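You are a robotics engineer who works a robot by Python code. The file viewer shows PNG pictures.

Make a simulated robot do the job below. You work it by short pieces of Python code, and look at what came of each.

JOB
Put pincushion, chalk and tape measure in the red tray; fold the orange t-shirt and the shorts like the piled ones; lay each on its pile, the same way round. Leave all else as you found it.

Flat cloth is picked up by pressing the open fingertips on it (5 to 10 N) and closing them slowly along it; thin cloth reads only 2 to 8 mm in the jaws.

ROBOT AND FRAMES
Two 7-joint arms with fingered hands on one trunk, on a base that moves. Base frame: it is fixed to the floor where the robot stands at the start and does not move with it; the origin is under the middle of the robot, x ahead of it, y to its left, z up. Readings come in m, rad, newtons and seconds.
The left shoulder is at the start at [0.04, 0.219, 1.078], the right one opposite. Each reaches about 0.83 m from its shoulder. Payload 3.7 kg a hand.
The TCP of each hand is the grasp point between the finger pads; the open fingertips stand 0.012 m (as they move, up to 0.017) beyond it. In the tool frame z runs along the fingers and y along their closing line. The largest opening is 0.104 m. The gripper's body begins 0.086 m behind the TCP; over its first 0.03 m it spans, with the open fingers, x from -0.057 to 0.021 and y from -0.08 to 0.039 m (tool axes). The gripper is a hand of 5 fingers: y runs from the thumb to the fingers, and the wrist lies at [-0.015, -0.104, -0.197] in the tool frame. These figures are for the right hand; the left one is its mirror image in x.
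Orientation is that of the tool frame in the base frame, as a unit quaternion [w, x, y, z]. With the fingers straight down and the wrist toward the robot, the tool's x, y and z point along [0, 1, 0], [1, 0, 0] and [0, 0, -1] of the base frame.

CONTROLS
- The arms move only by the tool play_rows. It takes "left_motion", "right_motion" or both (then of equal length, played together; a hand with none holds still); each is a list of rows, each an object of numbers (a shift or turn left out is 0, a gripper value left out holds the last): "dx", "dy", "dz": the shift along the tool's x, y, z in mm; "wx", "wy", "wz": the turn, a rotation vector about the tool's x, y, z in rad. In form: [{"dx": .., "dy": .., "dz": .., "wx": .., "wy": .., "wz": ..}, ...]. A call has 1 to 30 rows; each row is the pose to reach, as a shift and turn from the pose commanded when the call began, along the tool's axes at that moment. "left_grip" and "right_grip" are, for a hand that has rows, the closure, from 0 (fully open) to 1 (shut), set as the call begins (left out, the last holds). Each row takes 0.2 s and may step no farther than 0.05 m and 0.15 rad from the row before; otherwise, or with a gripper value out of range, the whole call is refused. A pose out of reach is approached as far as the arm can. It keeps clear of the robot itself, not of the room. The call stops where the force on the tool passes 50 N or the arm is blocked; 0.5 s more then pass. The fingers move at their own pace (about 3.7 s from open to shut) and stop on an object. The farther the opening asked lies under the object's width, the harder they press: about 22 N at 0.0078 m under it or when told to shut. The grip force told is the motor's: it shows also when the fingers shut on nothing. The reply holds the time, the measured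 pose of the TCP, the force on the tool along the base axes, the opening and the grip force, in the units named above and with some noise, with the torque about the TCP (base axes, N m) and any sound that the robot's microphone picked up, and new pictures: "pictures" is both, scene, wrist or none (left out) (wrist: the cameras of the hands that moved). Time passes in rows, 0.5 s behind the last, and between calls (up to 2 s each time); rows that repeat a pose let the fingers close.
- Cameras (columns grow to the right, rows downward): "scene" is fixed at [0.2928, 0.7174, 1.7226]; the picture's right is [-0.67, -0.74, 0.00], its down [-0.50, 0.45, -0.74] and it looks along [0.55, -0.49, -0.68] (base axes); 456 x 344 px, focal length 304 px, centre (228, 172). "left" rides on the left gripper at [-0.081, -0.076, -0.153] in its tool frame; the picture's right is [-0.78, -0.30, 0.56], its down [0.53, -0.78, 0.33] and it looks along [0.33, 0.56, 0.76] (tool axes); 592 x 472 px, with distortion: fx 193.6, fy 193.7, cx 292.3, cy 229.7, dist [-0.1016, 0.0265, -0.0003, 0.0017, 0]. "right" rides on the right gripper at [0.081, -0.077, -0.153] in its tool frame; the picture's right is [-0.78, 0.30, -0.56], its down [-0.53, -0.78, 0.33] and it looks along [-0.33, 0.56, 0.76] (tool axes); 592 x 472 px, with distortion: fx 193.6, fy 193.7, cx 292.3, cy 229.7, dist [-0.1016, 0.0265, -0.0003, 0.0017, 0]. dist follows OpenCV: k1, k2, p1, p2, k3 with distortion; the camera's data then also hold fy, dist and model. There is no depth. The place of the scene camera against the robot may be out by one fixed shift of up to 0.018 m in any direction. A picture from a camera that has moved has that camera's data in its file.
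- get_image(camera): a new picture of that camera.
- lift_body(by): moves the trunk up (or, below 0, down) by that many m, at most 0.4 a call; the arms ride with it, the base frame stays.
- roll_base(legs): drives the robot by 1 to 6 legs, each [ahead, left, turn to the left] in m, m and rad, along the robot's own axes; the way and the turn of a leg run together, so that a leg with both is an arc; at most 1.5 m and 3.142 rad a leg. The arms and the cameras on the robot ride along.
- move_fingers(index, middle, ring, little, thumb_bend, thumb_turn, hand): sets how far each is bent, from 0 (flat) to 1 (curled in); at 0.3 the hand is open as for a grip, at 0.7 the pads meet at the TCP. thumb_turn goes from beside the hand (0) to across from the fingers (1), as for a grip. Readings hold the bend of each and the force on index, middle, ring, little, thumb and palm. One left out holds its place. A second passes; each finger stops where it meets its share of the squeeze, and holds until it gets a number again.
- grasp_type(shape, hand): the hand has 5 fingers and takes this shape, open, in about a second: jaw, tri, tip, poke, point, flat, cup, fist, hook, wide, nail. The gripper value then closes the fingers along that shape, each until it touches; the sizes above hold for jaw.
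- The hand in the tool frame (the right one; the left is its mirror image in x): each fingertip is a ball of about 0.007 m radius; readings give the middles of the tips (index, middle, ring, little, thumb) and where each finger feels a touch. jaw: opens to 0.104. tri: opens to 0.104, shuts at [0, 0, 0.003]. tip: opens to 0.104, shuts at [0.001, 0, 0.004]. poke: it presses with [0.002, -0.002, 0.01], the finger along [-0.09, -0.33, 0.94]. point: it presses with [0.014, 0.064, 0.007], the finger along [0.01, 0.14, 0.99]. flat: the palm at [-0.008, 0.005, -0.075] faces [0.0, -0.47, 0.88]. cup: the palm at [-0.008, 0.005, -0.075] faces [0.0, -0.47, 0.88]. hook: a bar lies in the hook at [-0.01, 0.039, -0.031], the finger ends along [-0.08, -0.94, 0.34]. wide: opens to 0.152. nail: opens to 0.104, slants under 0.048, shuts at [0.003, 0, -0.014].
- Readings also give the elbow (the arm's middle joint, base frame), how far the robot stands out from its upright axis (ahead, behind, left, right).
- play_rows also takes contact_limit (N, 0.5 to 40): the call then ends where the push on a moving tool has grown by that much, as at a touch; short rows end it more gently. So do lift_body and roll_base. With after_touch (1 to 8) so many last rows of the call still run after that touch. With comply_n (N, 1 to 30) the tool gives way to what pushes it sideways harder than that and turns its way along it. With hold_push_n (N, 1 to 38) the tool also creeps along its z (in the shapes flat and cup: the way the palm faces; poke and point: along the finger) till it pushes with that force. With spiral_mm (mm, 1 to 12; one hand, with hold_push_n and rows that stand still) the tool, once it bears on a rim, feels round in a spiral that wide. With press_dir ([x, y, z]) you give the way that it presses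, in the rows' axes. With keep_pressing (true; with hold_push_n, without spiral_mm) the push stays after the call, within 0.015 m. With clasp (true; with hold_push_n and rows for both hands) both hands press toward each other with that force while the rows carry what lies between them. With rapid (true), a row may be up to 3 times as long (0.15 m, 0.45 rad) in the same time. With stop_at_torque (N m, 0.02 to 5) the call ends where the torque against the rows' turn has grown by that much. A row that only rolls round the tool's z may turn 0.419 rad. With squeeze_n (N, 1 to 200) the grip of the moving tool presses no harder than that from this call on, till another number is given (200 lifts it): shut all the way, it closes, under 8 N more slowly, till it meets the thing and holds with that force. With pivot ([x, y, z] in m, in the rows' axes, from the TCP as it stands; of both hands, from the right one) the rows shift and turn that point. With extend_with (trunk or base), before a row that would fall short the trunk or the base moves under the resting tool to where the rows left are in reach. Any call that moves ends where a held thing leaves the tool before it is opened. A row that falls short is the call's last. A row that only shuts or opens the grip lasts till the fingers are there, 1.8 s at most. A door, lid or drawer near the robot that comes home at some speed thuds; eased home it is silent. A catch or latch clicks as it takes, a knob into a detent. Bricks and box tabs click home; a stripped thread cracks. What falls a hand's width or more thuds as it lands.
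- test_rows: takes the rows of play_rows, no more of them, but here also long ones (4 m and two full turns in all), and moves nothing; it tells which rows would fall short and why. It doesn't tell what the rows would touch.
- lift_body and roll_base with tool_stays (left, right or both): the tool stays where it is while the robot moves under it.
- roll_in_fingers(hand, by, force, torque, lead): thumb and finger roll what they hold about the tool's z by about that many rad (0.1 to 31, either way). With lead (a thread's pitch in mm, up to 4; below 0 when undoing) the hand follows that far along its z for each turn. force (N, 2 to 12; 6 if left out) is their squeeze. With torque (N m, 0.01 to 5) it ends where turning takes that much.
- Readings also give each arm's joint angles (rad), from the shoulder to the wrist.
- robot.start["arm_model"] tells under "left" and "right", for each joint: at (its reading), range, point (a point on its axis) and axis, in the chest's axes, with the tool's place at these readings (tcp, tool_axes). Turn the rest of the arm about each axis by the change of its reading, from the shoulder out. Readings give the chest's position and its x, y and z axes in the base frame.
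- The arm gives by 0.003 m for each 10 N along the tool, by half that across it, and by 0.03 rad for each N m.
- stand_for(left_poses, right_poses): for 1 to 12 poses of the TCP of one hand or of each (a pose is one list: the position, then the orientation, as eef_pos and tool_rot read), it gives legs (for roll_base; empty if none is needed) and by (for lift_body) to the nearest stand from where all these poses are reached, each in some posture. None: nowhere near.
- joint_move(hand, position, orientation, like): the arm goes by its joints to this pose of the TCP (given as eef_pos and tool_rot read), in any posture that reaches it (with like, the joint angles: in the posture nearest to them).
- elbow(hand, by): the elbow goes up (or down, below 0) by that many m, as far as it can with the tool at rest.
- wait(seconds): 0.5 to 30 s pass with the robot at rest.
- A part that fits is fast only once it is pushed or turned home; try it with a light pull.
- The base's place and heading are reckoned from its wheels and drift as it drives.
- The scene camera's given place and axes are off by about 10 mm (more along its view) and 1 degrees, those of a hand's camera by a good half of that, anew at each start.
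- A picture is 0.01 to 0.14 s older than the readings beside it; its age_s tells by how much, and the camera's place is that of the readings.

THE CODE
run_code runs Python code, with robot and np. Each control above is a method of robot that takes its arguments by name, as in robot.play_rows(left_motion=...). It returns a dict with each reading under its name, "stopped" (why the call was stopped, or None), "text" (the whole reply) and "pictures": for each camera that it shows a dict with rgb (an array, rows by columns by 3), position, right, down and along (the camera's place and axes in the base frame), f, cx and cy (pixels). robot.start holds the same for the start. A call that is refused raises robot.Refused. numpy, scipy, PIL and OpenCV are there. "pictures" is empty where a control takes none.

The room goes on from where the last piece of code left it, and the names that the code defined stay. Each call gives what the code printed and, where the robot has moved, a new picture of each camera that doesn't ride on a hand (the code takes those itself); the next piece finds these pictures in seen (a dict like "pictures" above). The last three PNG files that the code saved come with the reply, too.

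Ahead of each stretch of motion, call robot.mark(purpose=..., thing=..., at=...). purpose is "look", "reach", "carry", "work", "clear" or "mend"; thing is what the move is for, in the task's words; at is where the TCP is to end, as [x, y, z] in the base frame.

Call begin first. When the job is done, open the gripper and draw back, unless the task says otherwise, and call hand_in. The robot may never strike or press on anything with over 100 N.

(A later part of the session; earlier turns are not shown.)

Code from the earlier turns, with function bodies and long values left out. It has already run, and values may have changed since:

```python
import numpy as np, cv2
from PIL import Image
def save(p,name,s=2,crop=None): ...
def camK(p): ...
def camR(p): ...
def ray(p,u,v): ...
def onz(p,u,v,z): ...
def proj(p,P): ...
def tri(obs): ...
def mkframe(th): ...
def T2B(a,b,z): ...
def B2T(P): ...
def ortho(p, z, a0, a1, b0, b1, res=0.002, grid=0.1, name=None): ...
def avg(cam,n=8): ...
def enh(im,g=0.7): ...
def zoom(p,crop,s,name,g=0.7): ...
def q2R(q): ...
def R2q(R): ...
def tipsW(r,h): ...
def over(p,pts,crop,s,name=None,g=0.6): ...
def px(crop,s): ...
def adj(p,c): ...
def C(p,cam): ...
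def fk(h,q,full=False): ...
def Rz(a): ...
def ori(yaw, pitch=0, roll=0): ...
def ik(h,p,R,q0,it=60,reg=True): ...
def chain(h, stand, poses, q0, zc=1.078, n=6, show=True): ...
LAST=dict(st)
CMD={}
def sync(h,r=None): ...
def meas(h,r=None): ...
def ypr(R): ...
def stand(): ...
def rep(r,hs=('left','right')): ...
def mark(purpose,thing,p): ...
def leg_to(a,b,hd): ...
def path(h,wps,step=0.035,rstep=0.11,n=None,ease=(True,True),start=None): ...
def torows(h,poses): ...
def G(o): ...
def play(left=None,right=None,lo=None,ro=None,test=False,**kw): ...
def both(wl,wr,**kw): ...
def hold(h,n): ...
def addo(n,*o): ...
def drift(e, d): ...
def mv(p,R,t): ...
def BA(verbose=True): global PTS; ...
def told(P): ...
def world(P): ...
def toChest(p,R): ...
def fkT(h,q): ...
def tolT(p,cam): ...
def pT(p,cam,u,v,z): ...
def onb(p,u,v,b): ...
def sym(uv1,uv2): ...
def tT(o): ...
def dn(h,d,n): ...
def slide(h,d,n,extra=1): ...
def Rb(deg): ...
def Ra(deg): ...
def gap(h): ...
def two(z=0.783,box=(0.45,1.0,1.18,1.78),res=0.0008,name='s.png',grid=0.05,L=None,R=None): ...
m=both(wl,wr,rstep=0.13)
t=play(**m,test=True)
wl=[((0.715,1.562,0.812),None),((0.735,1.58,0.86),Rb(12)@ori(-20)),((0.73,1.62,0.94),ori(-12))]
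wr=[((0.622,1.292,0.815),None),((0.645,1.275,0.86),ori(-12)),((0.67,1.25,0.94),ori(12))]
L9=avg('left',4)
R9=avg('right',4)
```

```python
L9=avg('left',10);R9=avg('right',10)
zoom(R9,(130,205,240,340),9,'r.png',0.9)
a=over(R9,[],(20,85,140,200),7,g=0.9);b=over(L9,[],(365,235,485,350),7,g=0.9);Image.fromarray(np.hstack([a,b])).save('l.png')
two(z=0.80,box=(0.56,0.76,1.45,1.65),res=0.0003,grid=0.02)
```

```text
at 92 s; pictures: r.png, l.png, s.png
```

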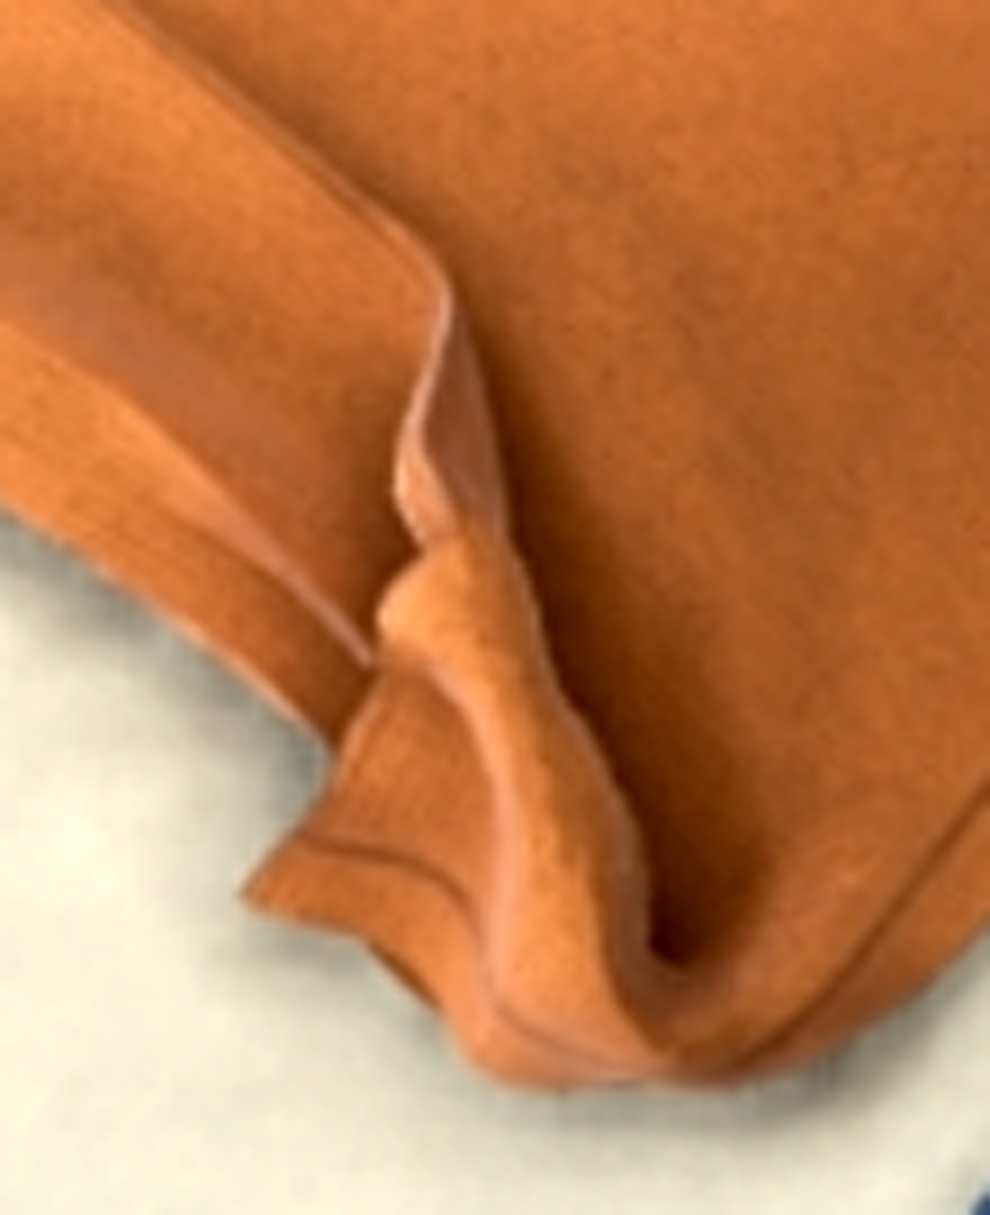

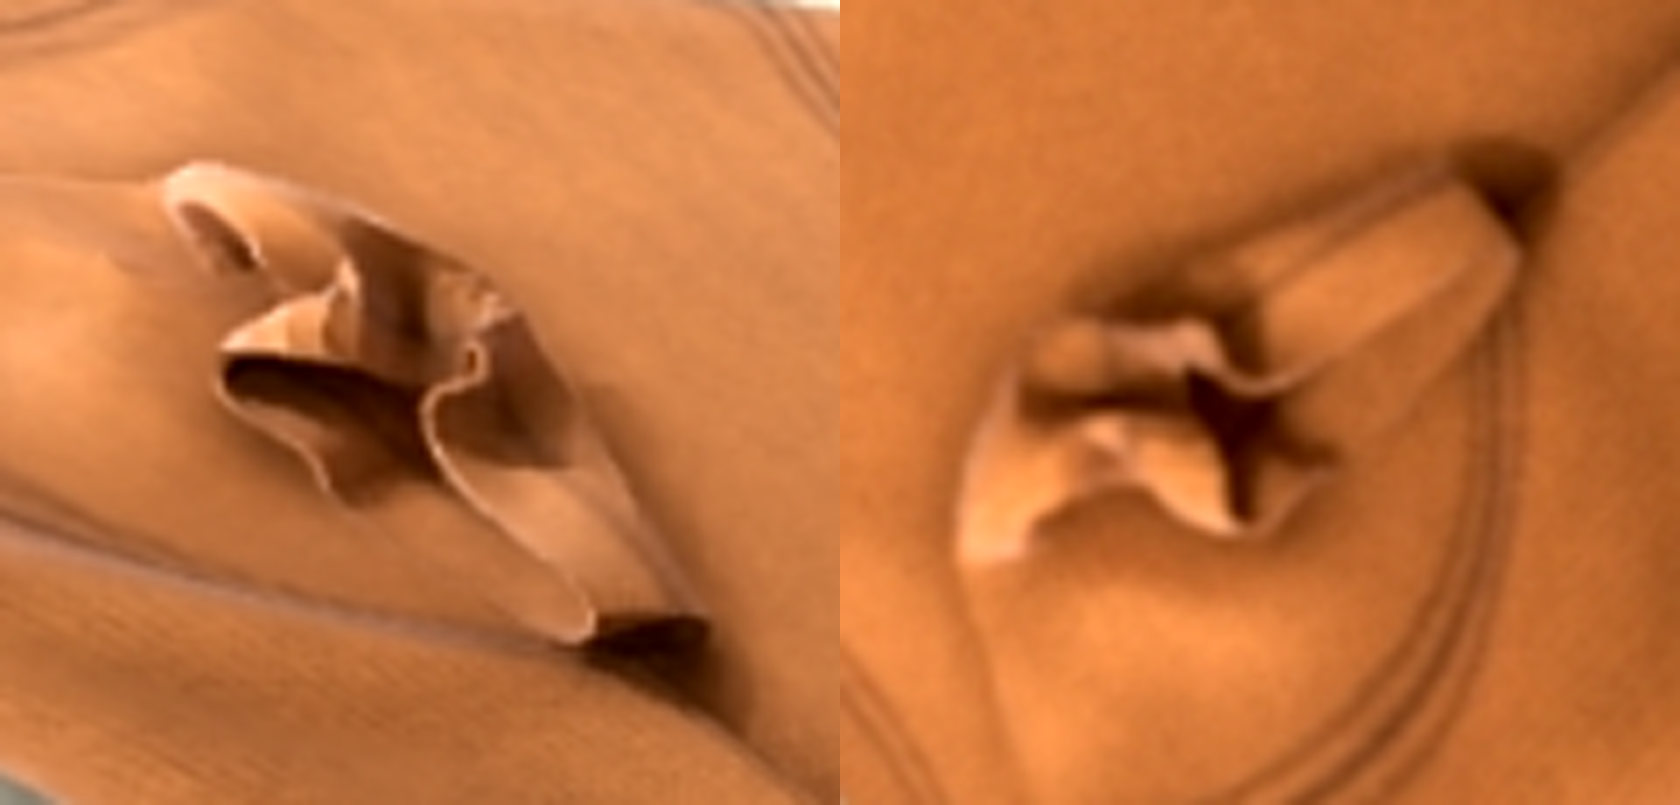

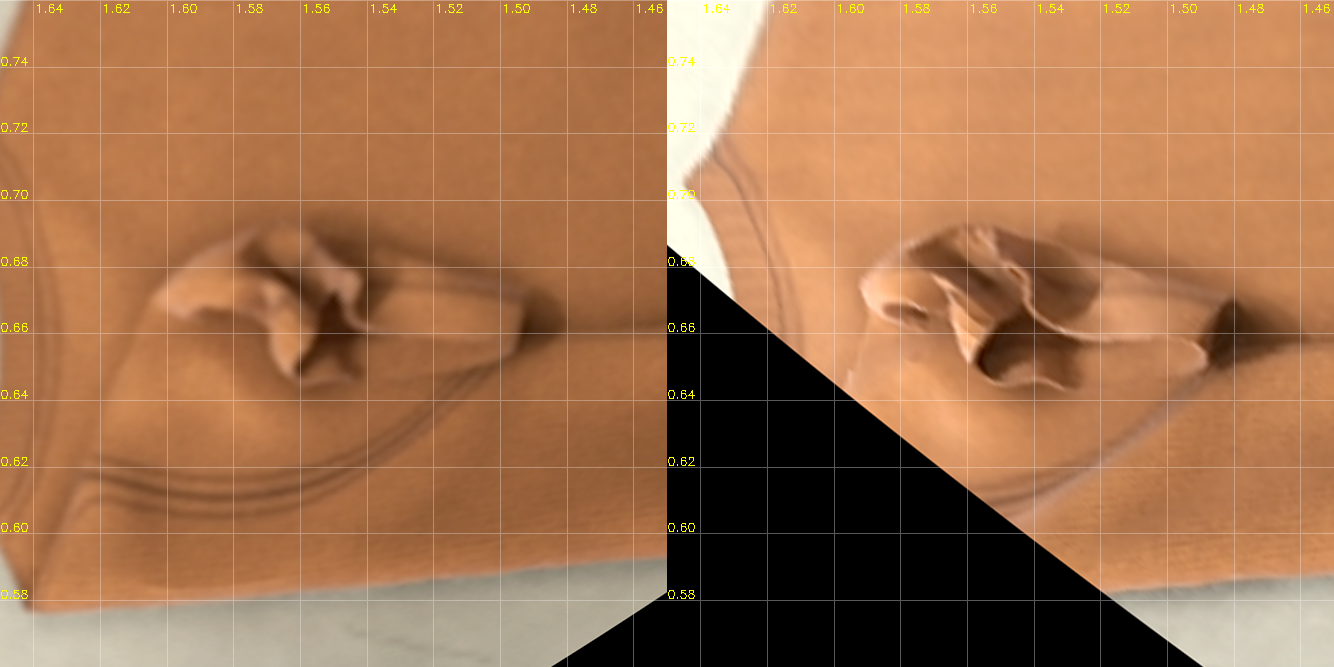

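```python
Rl=ori(-5,8)
def at_thumb(h,R,p,o):  # TCP so that the thumb tip's middle is at p
    return np.array(p)-R@np.array([0,-(o/2+0.007),0.003])
s_=at_thumb('left',Rl,(0.630,1.560,0.7935),0.06);e_=at_thumb('left',Rl,(0.752,1.553,0.7935),0.06);print(s_,e_)
mark('mend','orange t-shirt',e_)
r=play(left=path('left',[(s_+[0.0,0.01,0.045],Rl),(s_,Rl)],step=0.03),lo=0.06)
L10=avg('left',2);save(L10,'r.png')
r=play(left=path('left',[(e_,Rl)],step=0.012))
L9=avg('left',4);R9=avg('right',4);save(L9,'l.png');two(z=0.785)
```

```text
[0.66608456 1.55684301 0.80162021] [0.78808456 1.54984301 0.80162021]
t 94.0 stopped: None stand [0.146 1.477 0.632] chest z 1.158
  left [0.6658 1.5571 0.8014] ypr [-5.1  7.9  0.2] F [0.3 0.1 0.3] open 0.0586 gf 0.0 ff [0.1, 0.0, 0.0, 0.1, 0.0, 0.0] q [ 0.76  0.5  -1.12  1.81  0.22 -1.29  1.05]
  NOTE ["left joints allow a turn about the tool's z of: [3.665, -1.222]"]
t 96.7 stopped: None stand [0.146 1.477 0.632] chest z 1.1585
  left [0.7882 1.5507 0.8016] ypr [-5.1  7.8  0.1] F [0.  0.  0.3] open 0.0588 gf 0.2 ff [0.0, 0.0, 0.1, 0.0, 0.1, 0.0] q [ 0.94  0.29 -1.09  1.24  0.36 -1.03  0.84]
  NOTE ["left joints allow a turn about the tool's z of: [1.396, -1.396]"]
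at 97 s; pictures: scene, r.png, l.png, s.png
```

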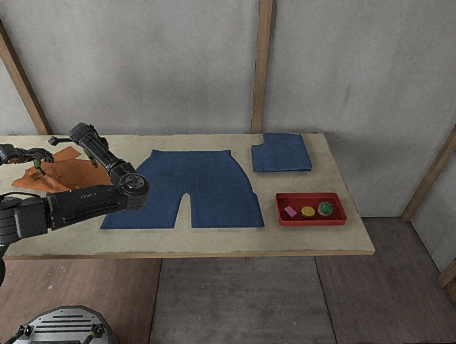

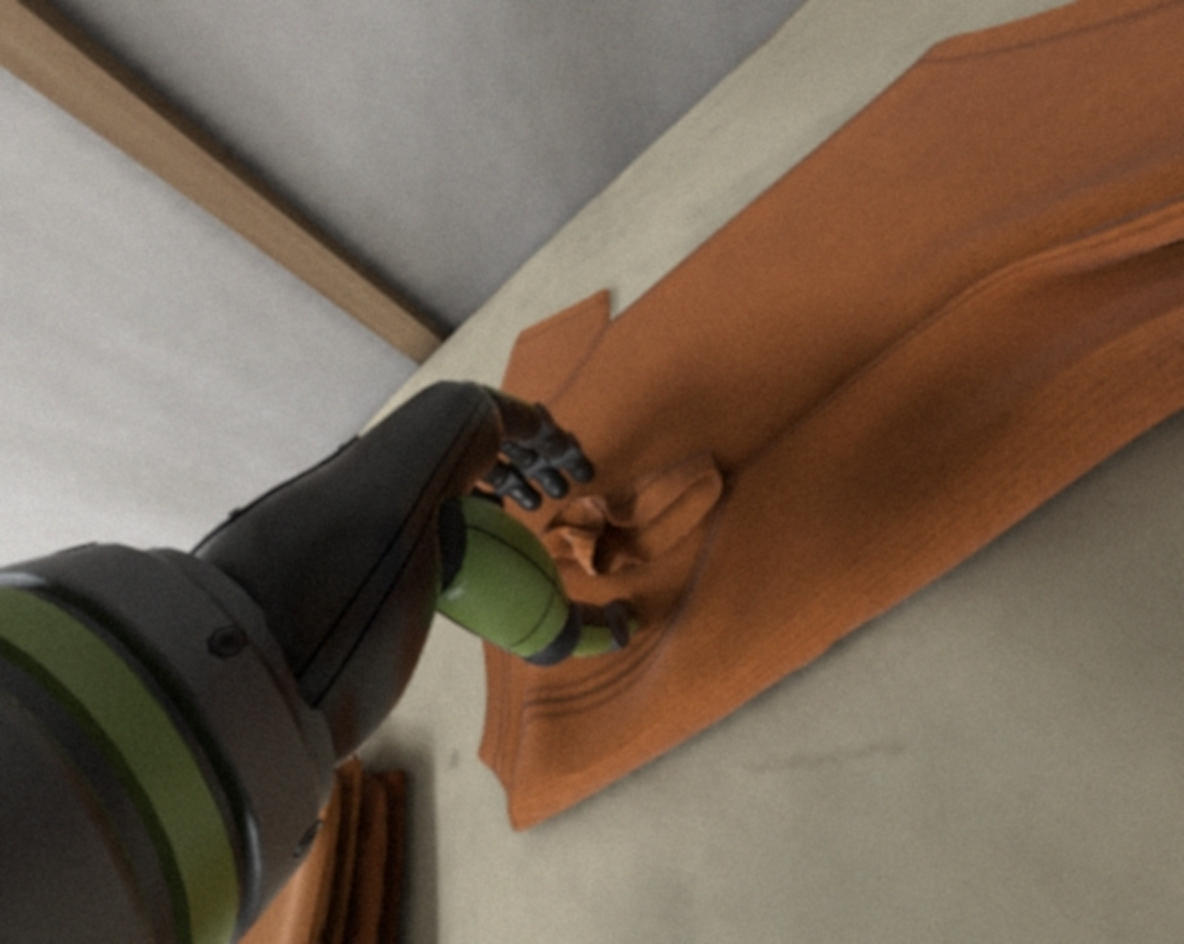

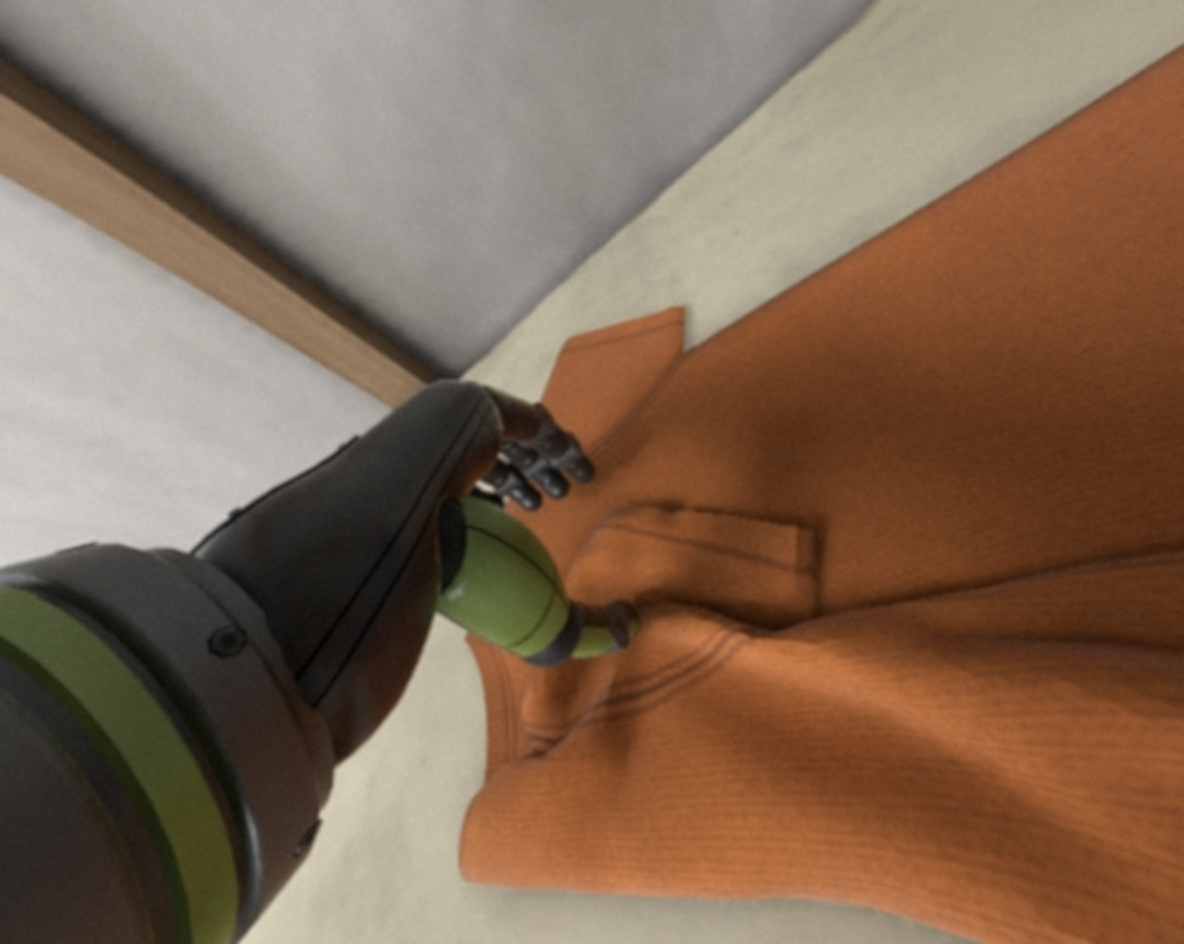

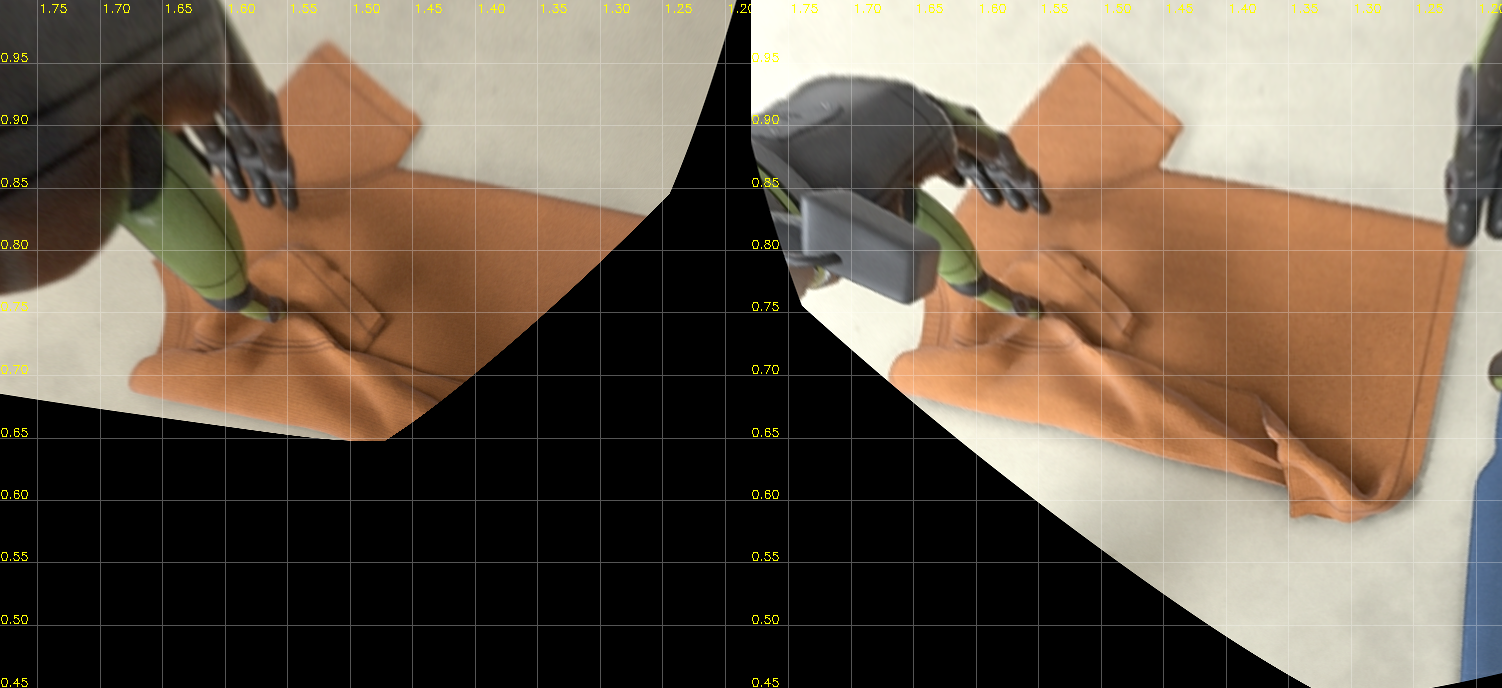

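```python
save(R9,'r0.png')
p=CMD['left'][0]+[-0.05,0.004,0]
mark('mend','orange t-shirt',p)
r=play(left=path('left',[(p,None)],step=0.012))
L9=avg('left',4);R9=avg('right',4);save(L9,'l.png');save(R9,'r.png');two(z=0.785)
```

```text
t 98.5 stopped: None stand [0.146 1.477 0.632] chest z 1.1574
  left [0.7378 1.5544 0.8013] ypr [-5.1  7.9  0.1] F [0.6 0.1 0.2] open 0.0588 gf 0.2 ff [0.1, 0.0, 0.0, 0.1, 0.0, 0.1] q [ 0.87  0.4  -1.1   1.51  0.31 -1.14  0.94]
  NOTE ["left joints allow a turn about the tool's z of: [1.92, -1.745]"]
at 98 s; pictures: scene, l.png, r.png, s.png
```

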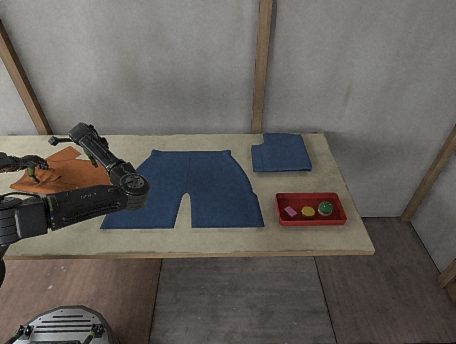

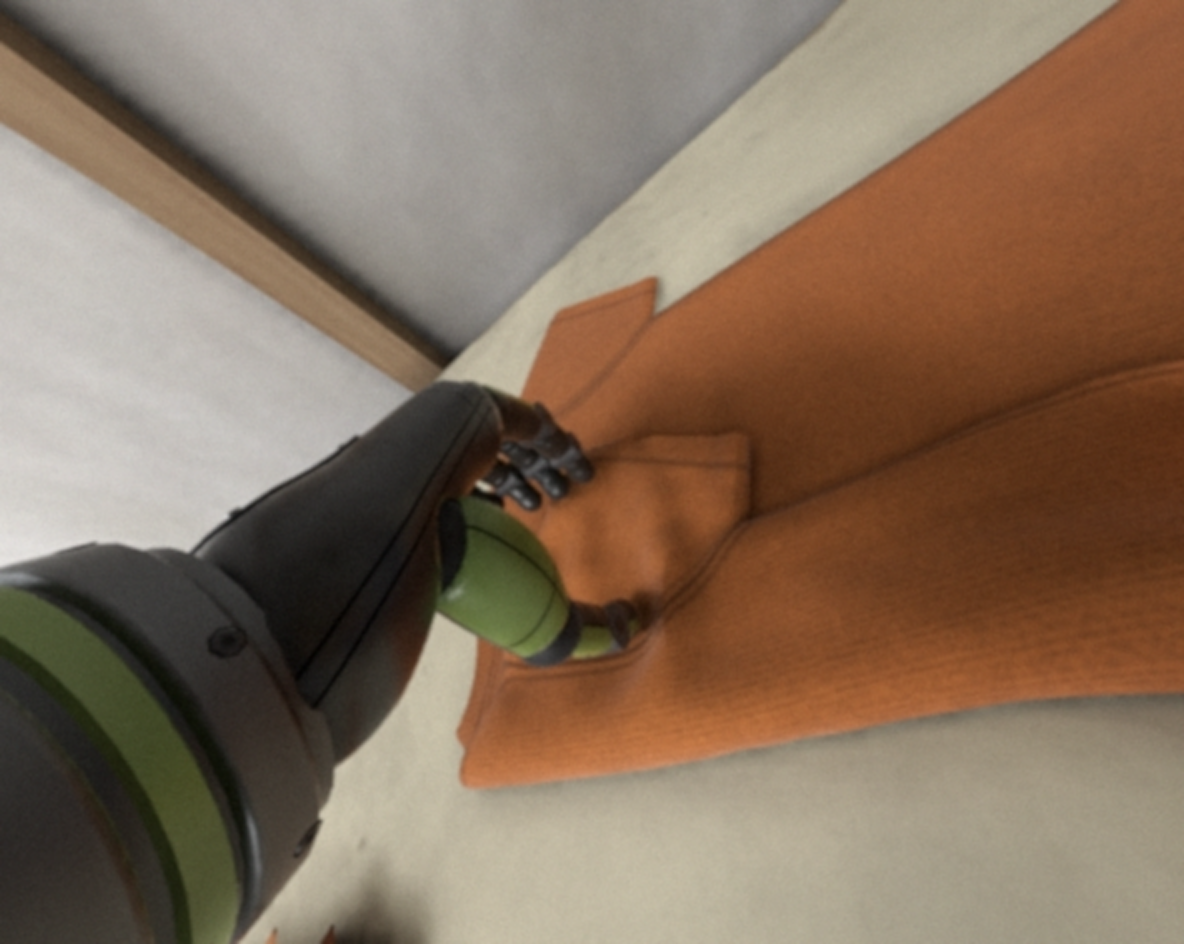

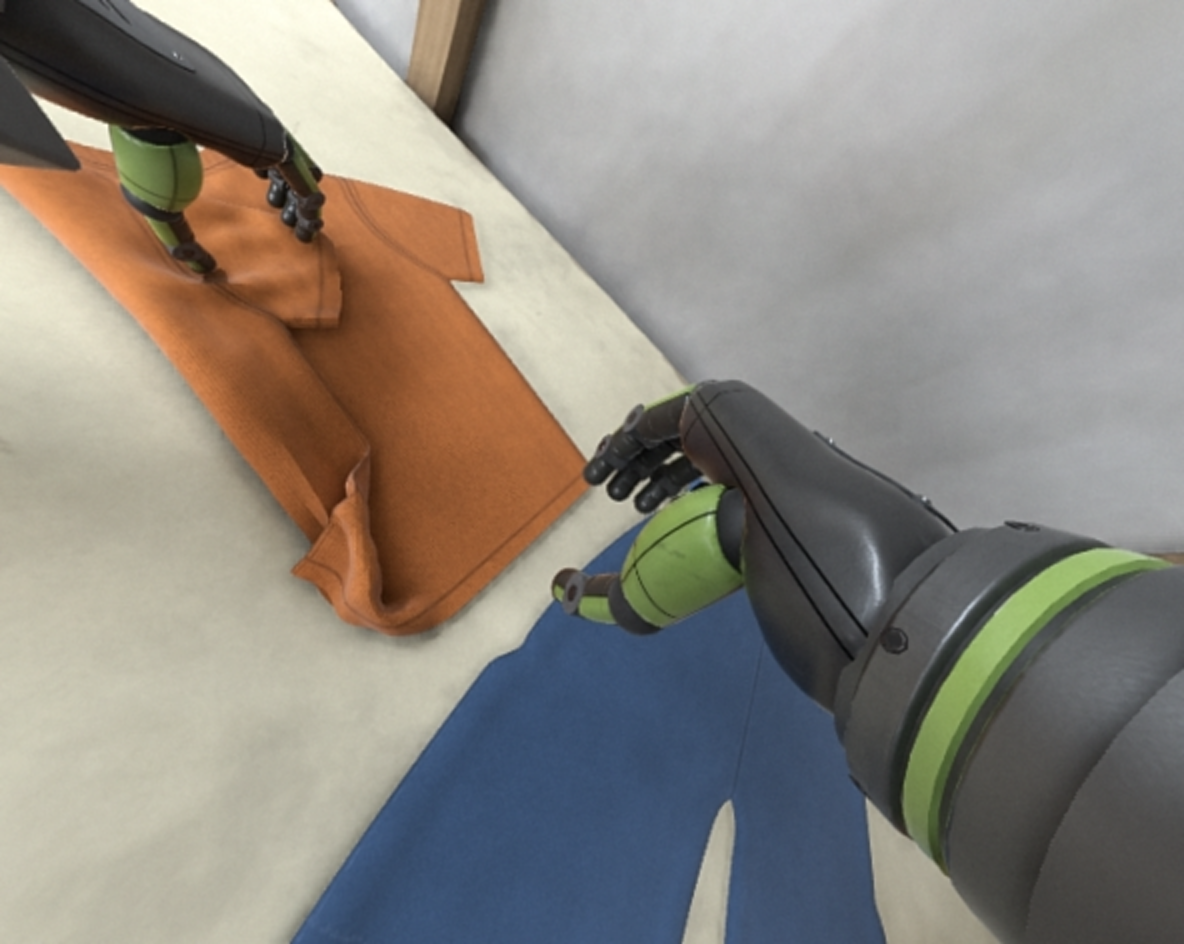

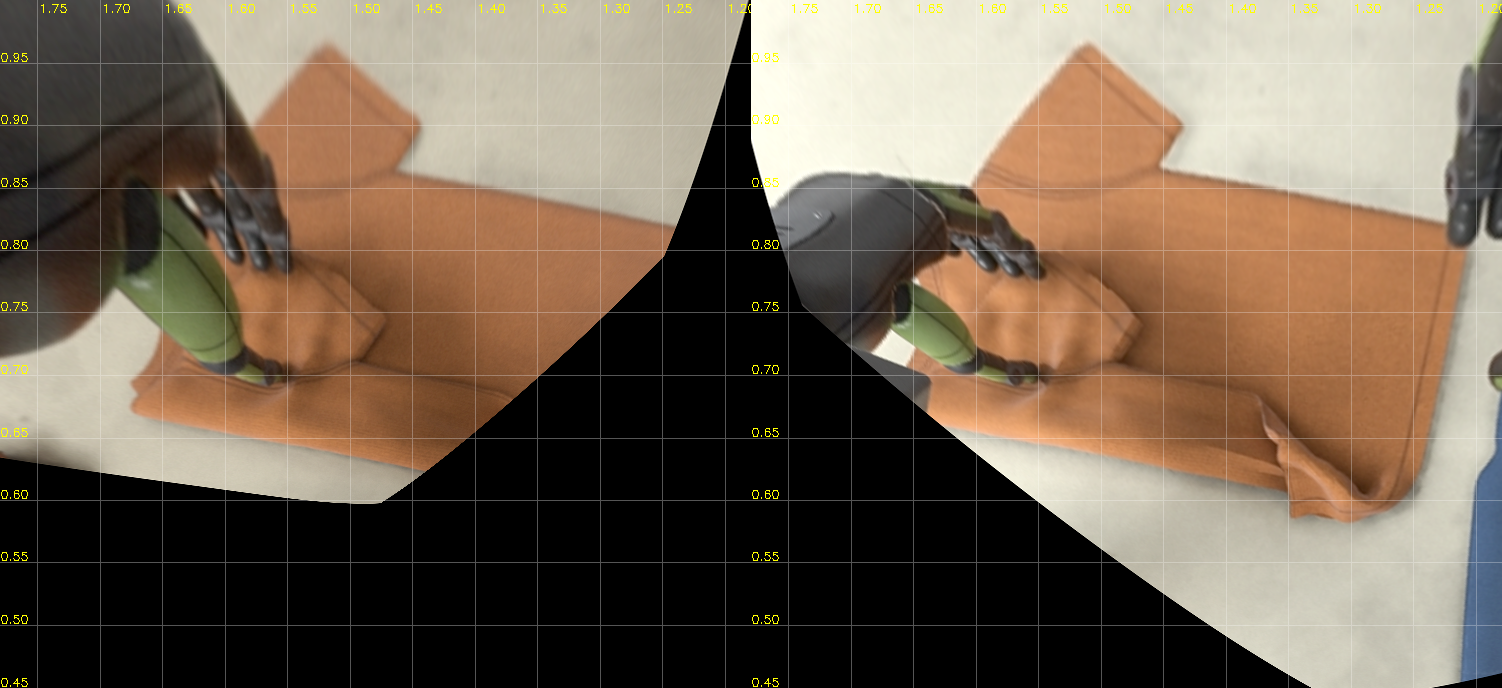

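```python
p=CMD['left'][0]+np.array([-0.983,0.18,0])*0.036
mark('mend','orange t-shirt',p)
r=play(left=path('left',[(p,None)],step=0.011))
w=np.array([0.66,1.53,0.90])
mark('clear','orange t-shirt',w)
r=play(left=path('left',[(p+[0,0,0.035],None),(w,ori(-30,10))],step=0.025),lo=0.04)
L9=avg('left',6);R9=avg('right',6);save(L9,'l.png');save(R9,'r.png');two(z=0.785)
```

```text
t 99.9 stopped: None stand [0.146 1.477 0.632] chest z 1.1574
  left [0.7025 1.5606 0.8019] ypr [-5.1  7.9  0.1] F [ 0.5 -0.1  0.1] open 0.0588 gf 0.0 ff [0.1, 0.1, 0.0, 0.0, 0.0, 0.1] q [ 0.81  0.46 -1.1   1.67  0.27 -1.21  0.99]
  NOTE ["left joints allow a turn about the tool's z of: [2.443, -2.269]"]
t 102.0 stopped: None stand [0.146 1.477 0.632] chest z 1.1576
  left [0.66   1.5313 0.9002] ypr [-29.9   9.6  -0.1] F [0.4 0.1 0.2] open 0.04 gf 0.0 ff [0.0, 0.0, 0.0, 0.1, 0.0, 0.0] q [ 0.94  0.59 -1.06  1.92  0.66 -1.17  0.63]
  NOTE ["left joints allow a turn about the tool's z of: [3.316, -1.222]"]
at 102 s; pictures: scene, l.png, r.png, s.png
```

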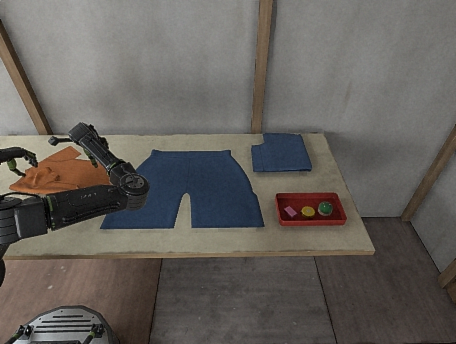

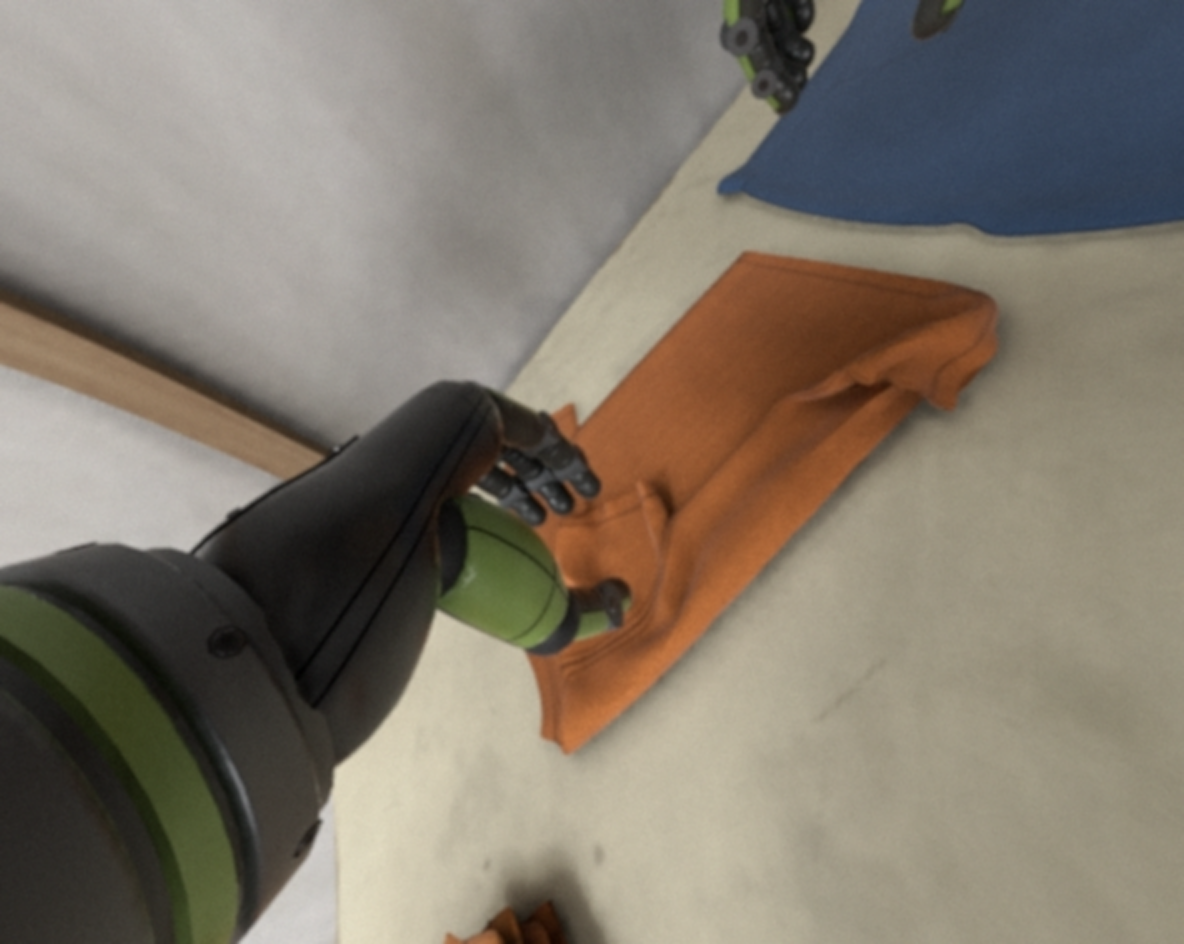

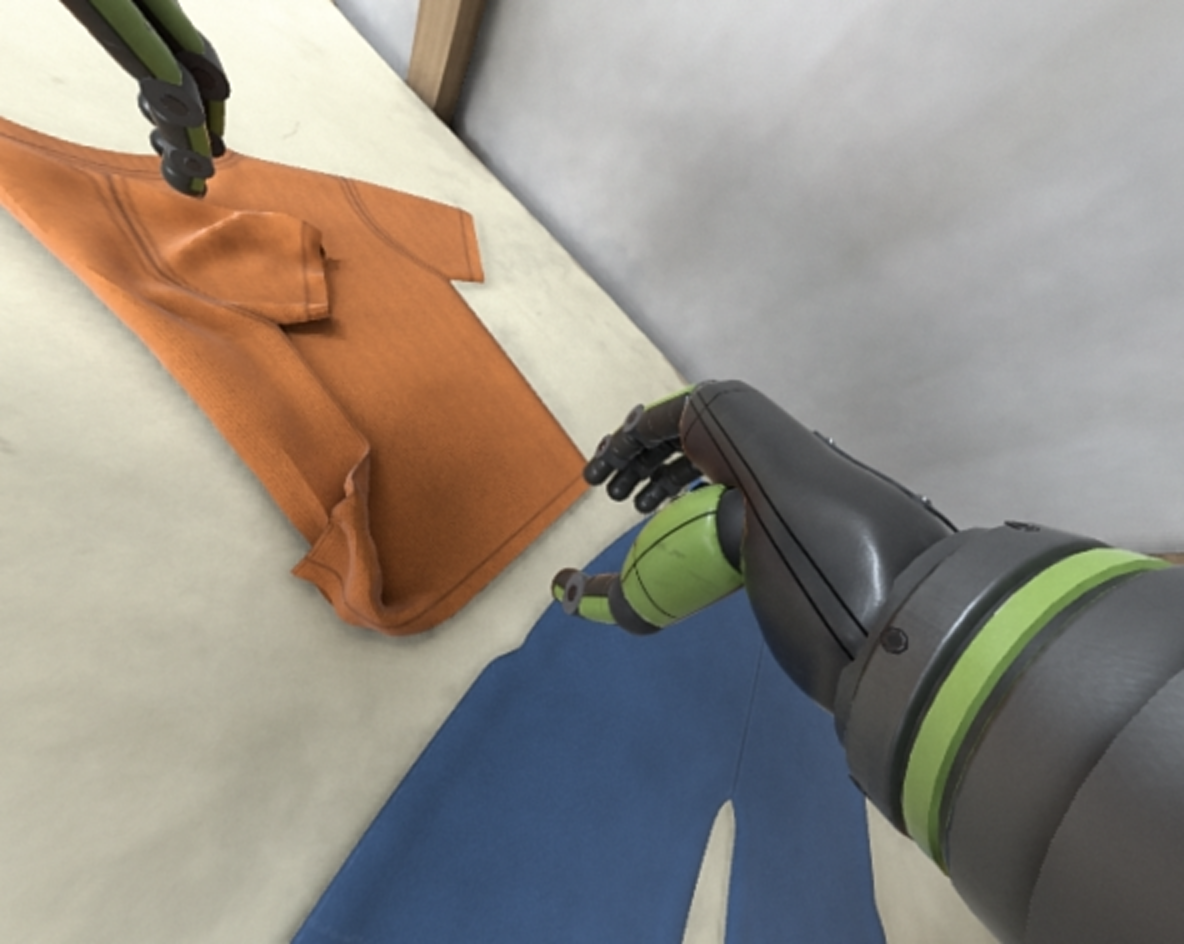

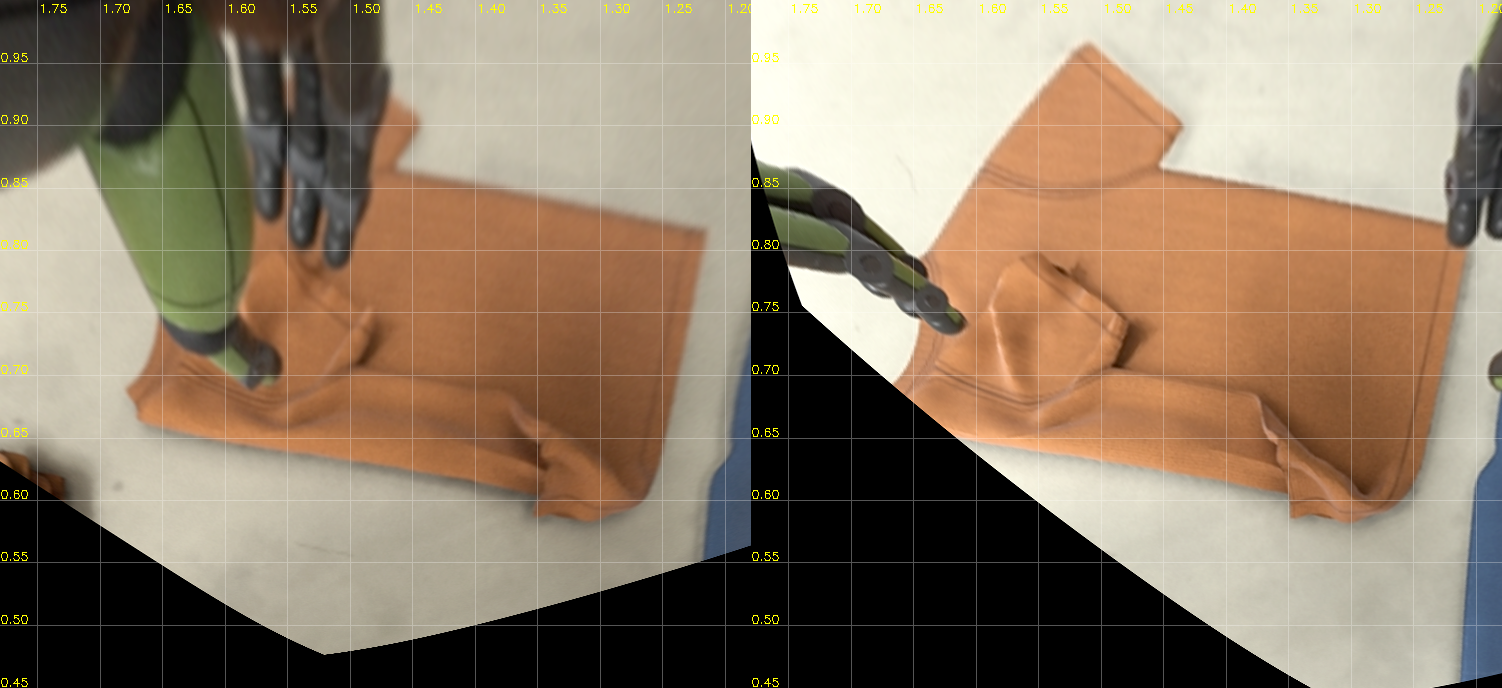

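```python
def at_fingers(h,R,p,o):  # TCP so that the middle finger's tip is at p
    return np.array(p)-R@np.array([-0.011 if h=='right' else 0.011,o/2+0.007,0.004])
pin=np.array([0.678,1.535,0.803]);Rl=ori(-40)
Rr=ori(88,-18);s_=at_fingers('right',Rr,(0.652,1.405,0.7935),0.075);e_=at_fingers('right',Rr,(0.648,1.215,0.7935),0.075);print(s_,e_)
mark('mend','orange t-shirt',s_)
m=both([(pin+[0,0,0.04],Rl),(pin,Rl)],[(s_+[0,-0.02,0.07],ori(78,-12)),(s_+[0,0,0.012],Rr)],rstep=0.13)
t=play(**m,test=True)
if 'short' not in t['text']:
    r=play(**m,lo=0.04,ro=0.075)
    r=play(left=dn('left',0.005,2)+[dn('left',0.005,1)[0]]*2,hold_push_n=4)
    print(B2T(tipsW(LAST,'right')).round(3))
    L9=avg('left',3);R9=avg('right',3);save(L9,'l.png');save(R9,'r.png')
```

```text
[0.63957282 1.36432298 0.81105548] [0.63557282 1.17432298 0.81105548]
TEST every row is in reach
left fingertips at the last pose, as now bent (base frame): [[1.529, 0.66, 0.8], [1.546, 0.662, 0.799], [1.563, 0.664, 0.802], [1.578, 0.664, 0.815], [1.527, 0.715, 0.801]]
right fingertips at the last pose, as now bent (base frame): [[1.403, 0.61, 0.81], [1.415, 0.598, 0.81], [1.428, 0.587, 0.814], [1.443, 0.581, 0.825], [1.367, 0.564, 0.83]]
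t 105.1 stopped: None stand [0.146 1.477 0.632] chest z 1.1576
  left [0.6777 1.5356 0.8034] ypr [-39.7  -0.1  -0.2] F [ 0.3 -0.   0.2] open 0.04 gf 0.2 ff [0.0, 0.0, 0.0, 0.1, 0.0, 0.1] q [ 0.94  0.52 -1.16  1.58  0.86 -1.    0.28]
  right [0.6391 1.3641 0.823 ] ypr [ 88.3 -17.9   0. ] F [ 0.1  0.3 -0.4] open 0.0758 gf 0.1 ff [0.0, 0.0, 0.1, 0.1, 0.0, 0.0] q [ 1.1   0.53 -1.22  1.46  1.38 -1.36 -0.7 ]
  NOTE ["left joints allow a turn about the tool's z of: [1.745, -2.793]", "right joints allow a turn about the tool's z of: [3.665, -2.094]"]
t 106.3 stopped: None stand [0.146 1.477 0.632] chest z 1.1577
  left [0.6775 1.5358 0.7934] ypr [-39.7  -0.   -0.1] F [0.2 0.3 3.3] open 0.04 gf 0.1 ff [0.0, 0.0, 0.1, 0.1, 0.0, 0.1] q [ 0.92  0.51 -1.17  1.57  0.85 -0.98  0.27]
  NOTE ["left joints allow a turn about the tool's z of: [1.571, -2.618]"]
  resync left off 0.0047 0.005
[[0.634 1.405 0.805]
 [0.651 1.404 0.806]
 [0.669 1.406 0.81 ]
 [0.683 1.411 0.822]
 [0.638 1.32  0.834]]
at 106 s; pictures: scene, l.png, r.png
```

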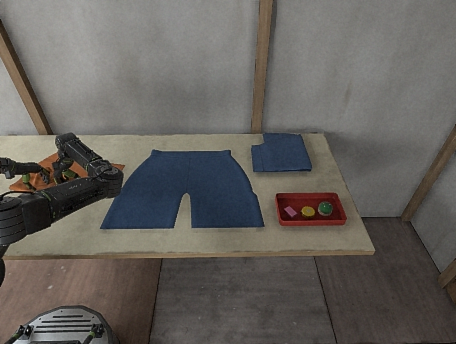

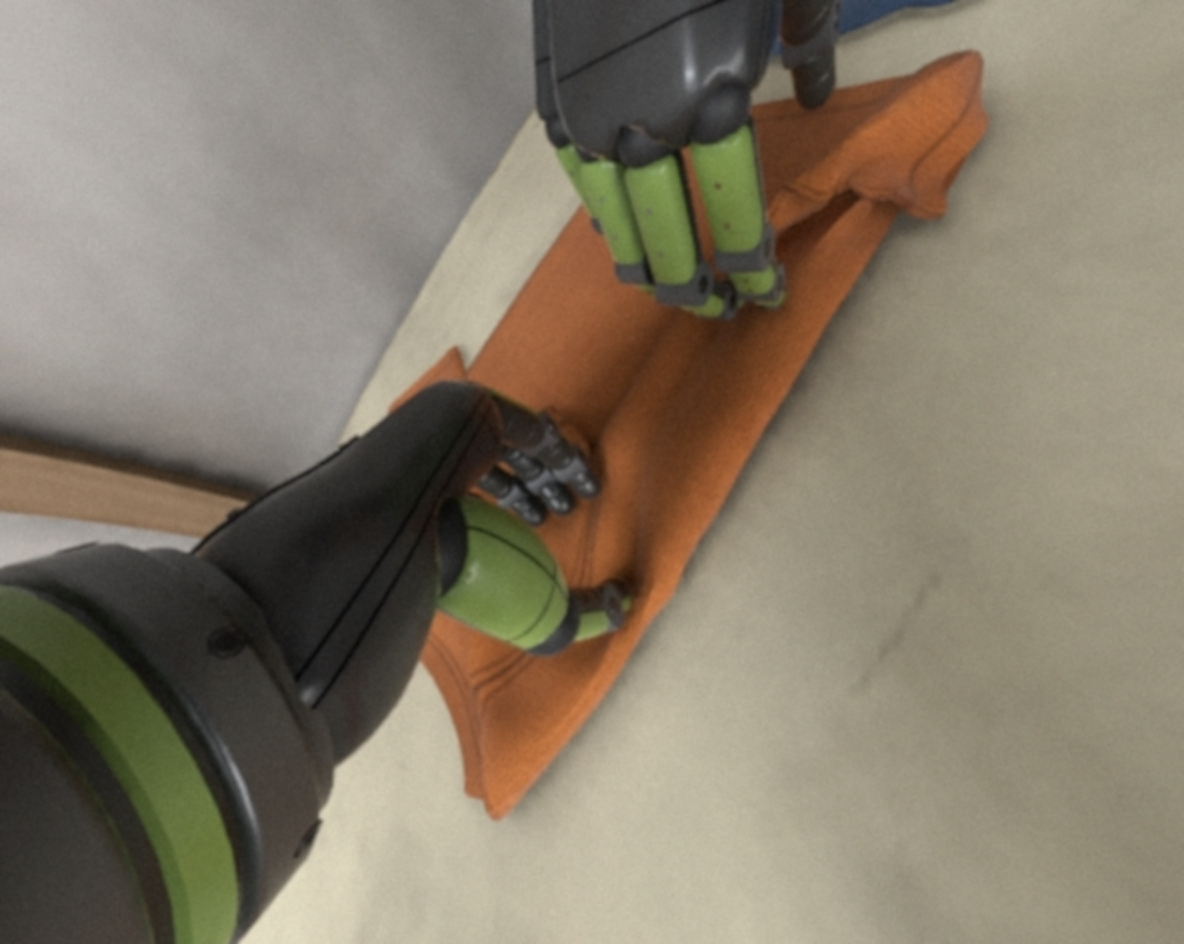

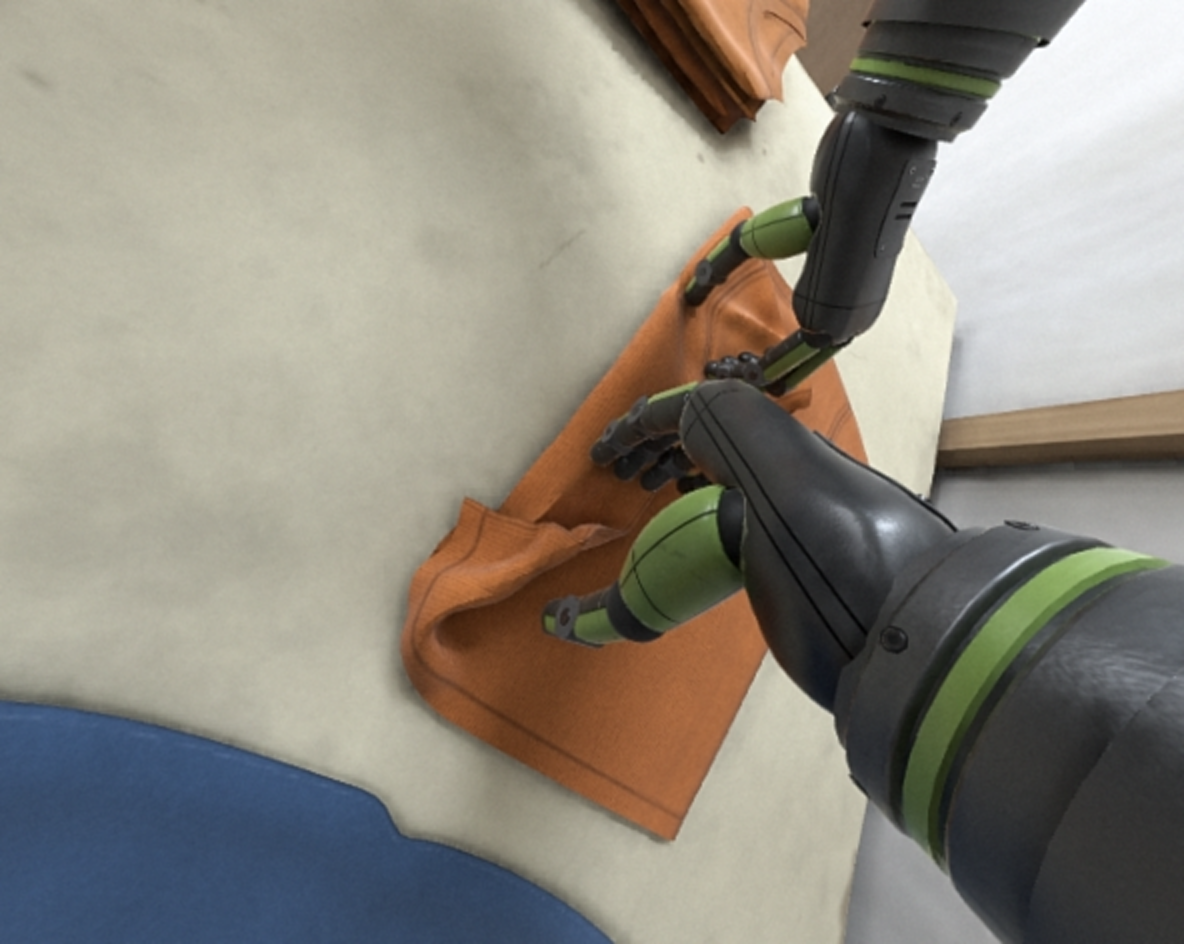

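```python
def ft(p): return at_fingers('right',Rr,p,0.075)
mark('mend','orange t-shirt',e_)
r=play(right=path('right',[(ft((0.652,1.395,0.7945)),Rr),(ft((0.65,1.36,0.7935)),Rr),(ft((0.648,1.30,0.7935)),Rr)],step=0.012))
L9=avg('left',3);R9=avg('right',3);save(L9,'l.png');save(R9,'r.png')
```

```text
t 109.8 stopped: None stand [0.146 1.477 0.632] chest z 1.1576
  right [0.6358 1.2597 0.8105] ypr [ 88.2 -17.7  -0.1] F [0.  0.6 0. ] open 0.0756 gf 0.1 ff [0.0, 0.1, 0.1, 0.0, 0.1, 0.0] q [ 1.04  0.75 -1.15  1.48  1.45 -1.35 -0.92]
  NOTE ["right joints allow a turn about the tool's z of: [2.269, -2.269]"]
at 110 s; pictures: scene, l.png, r.png
```

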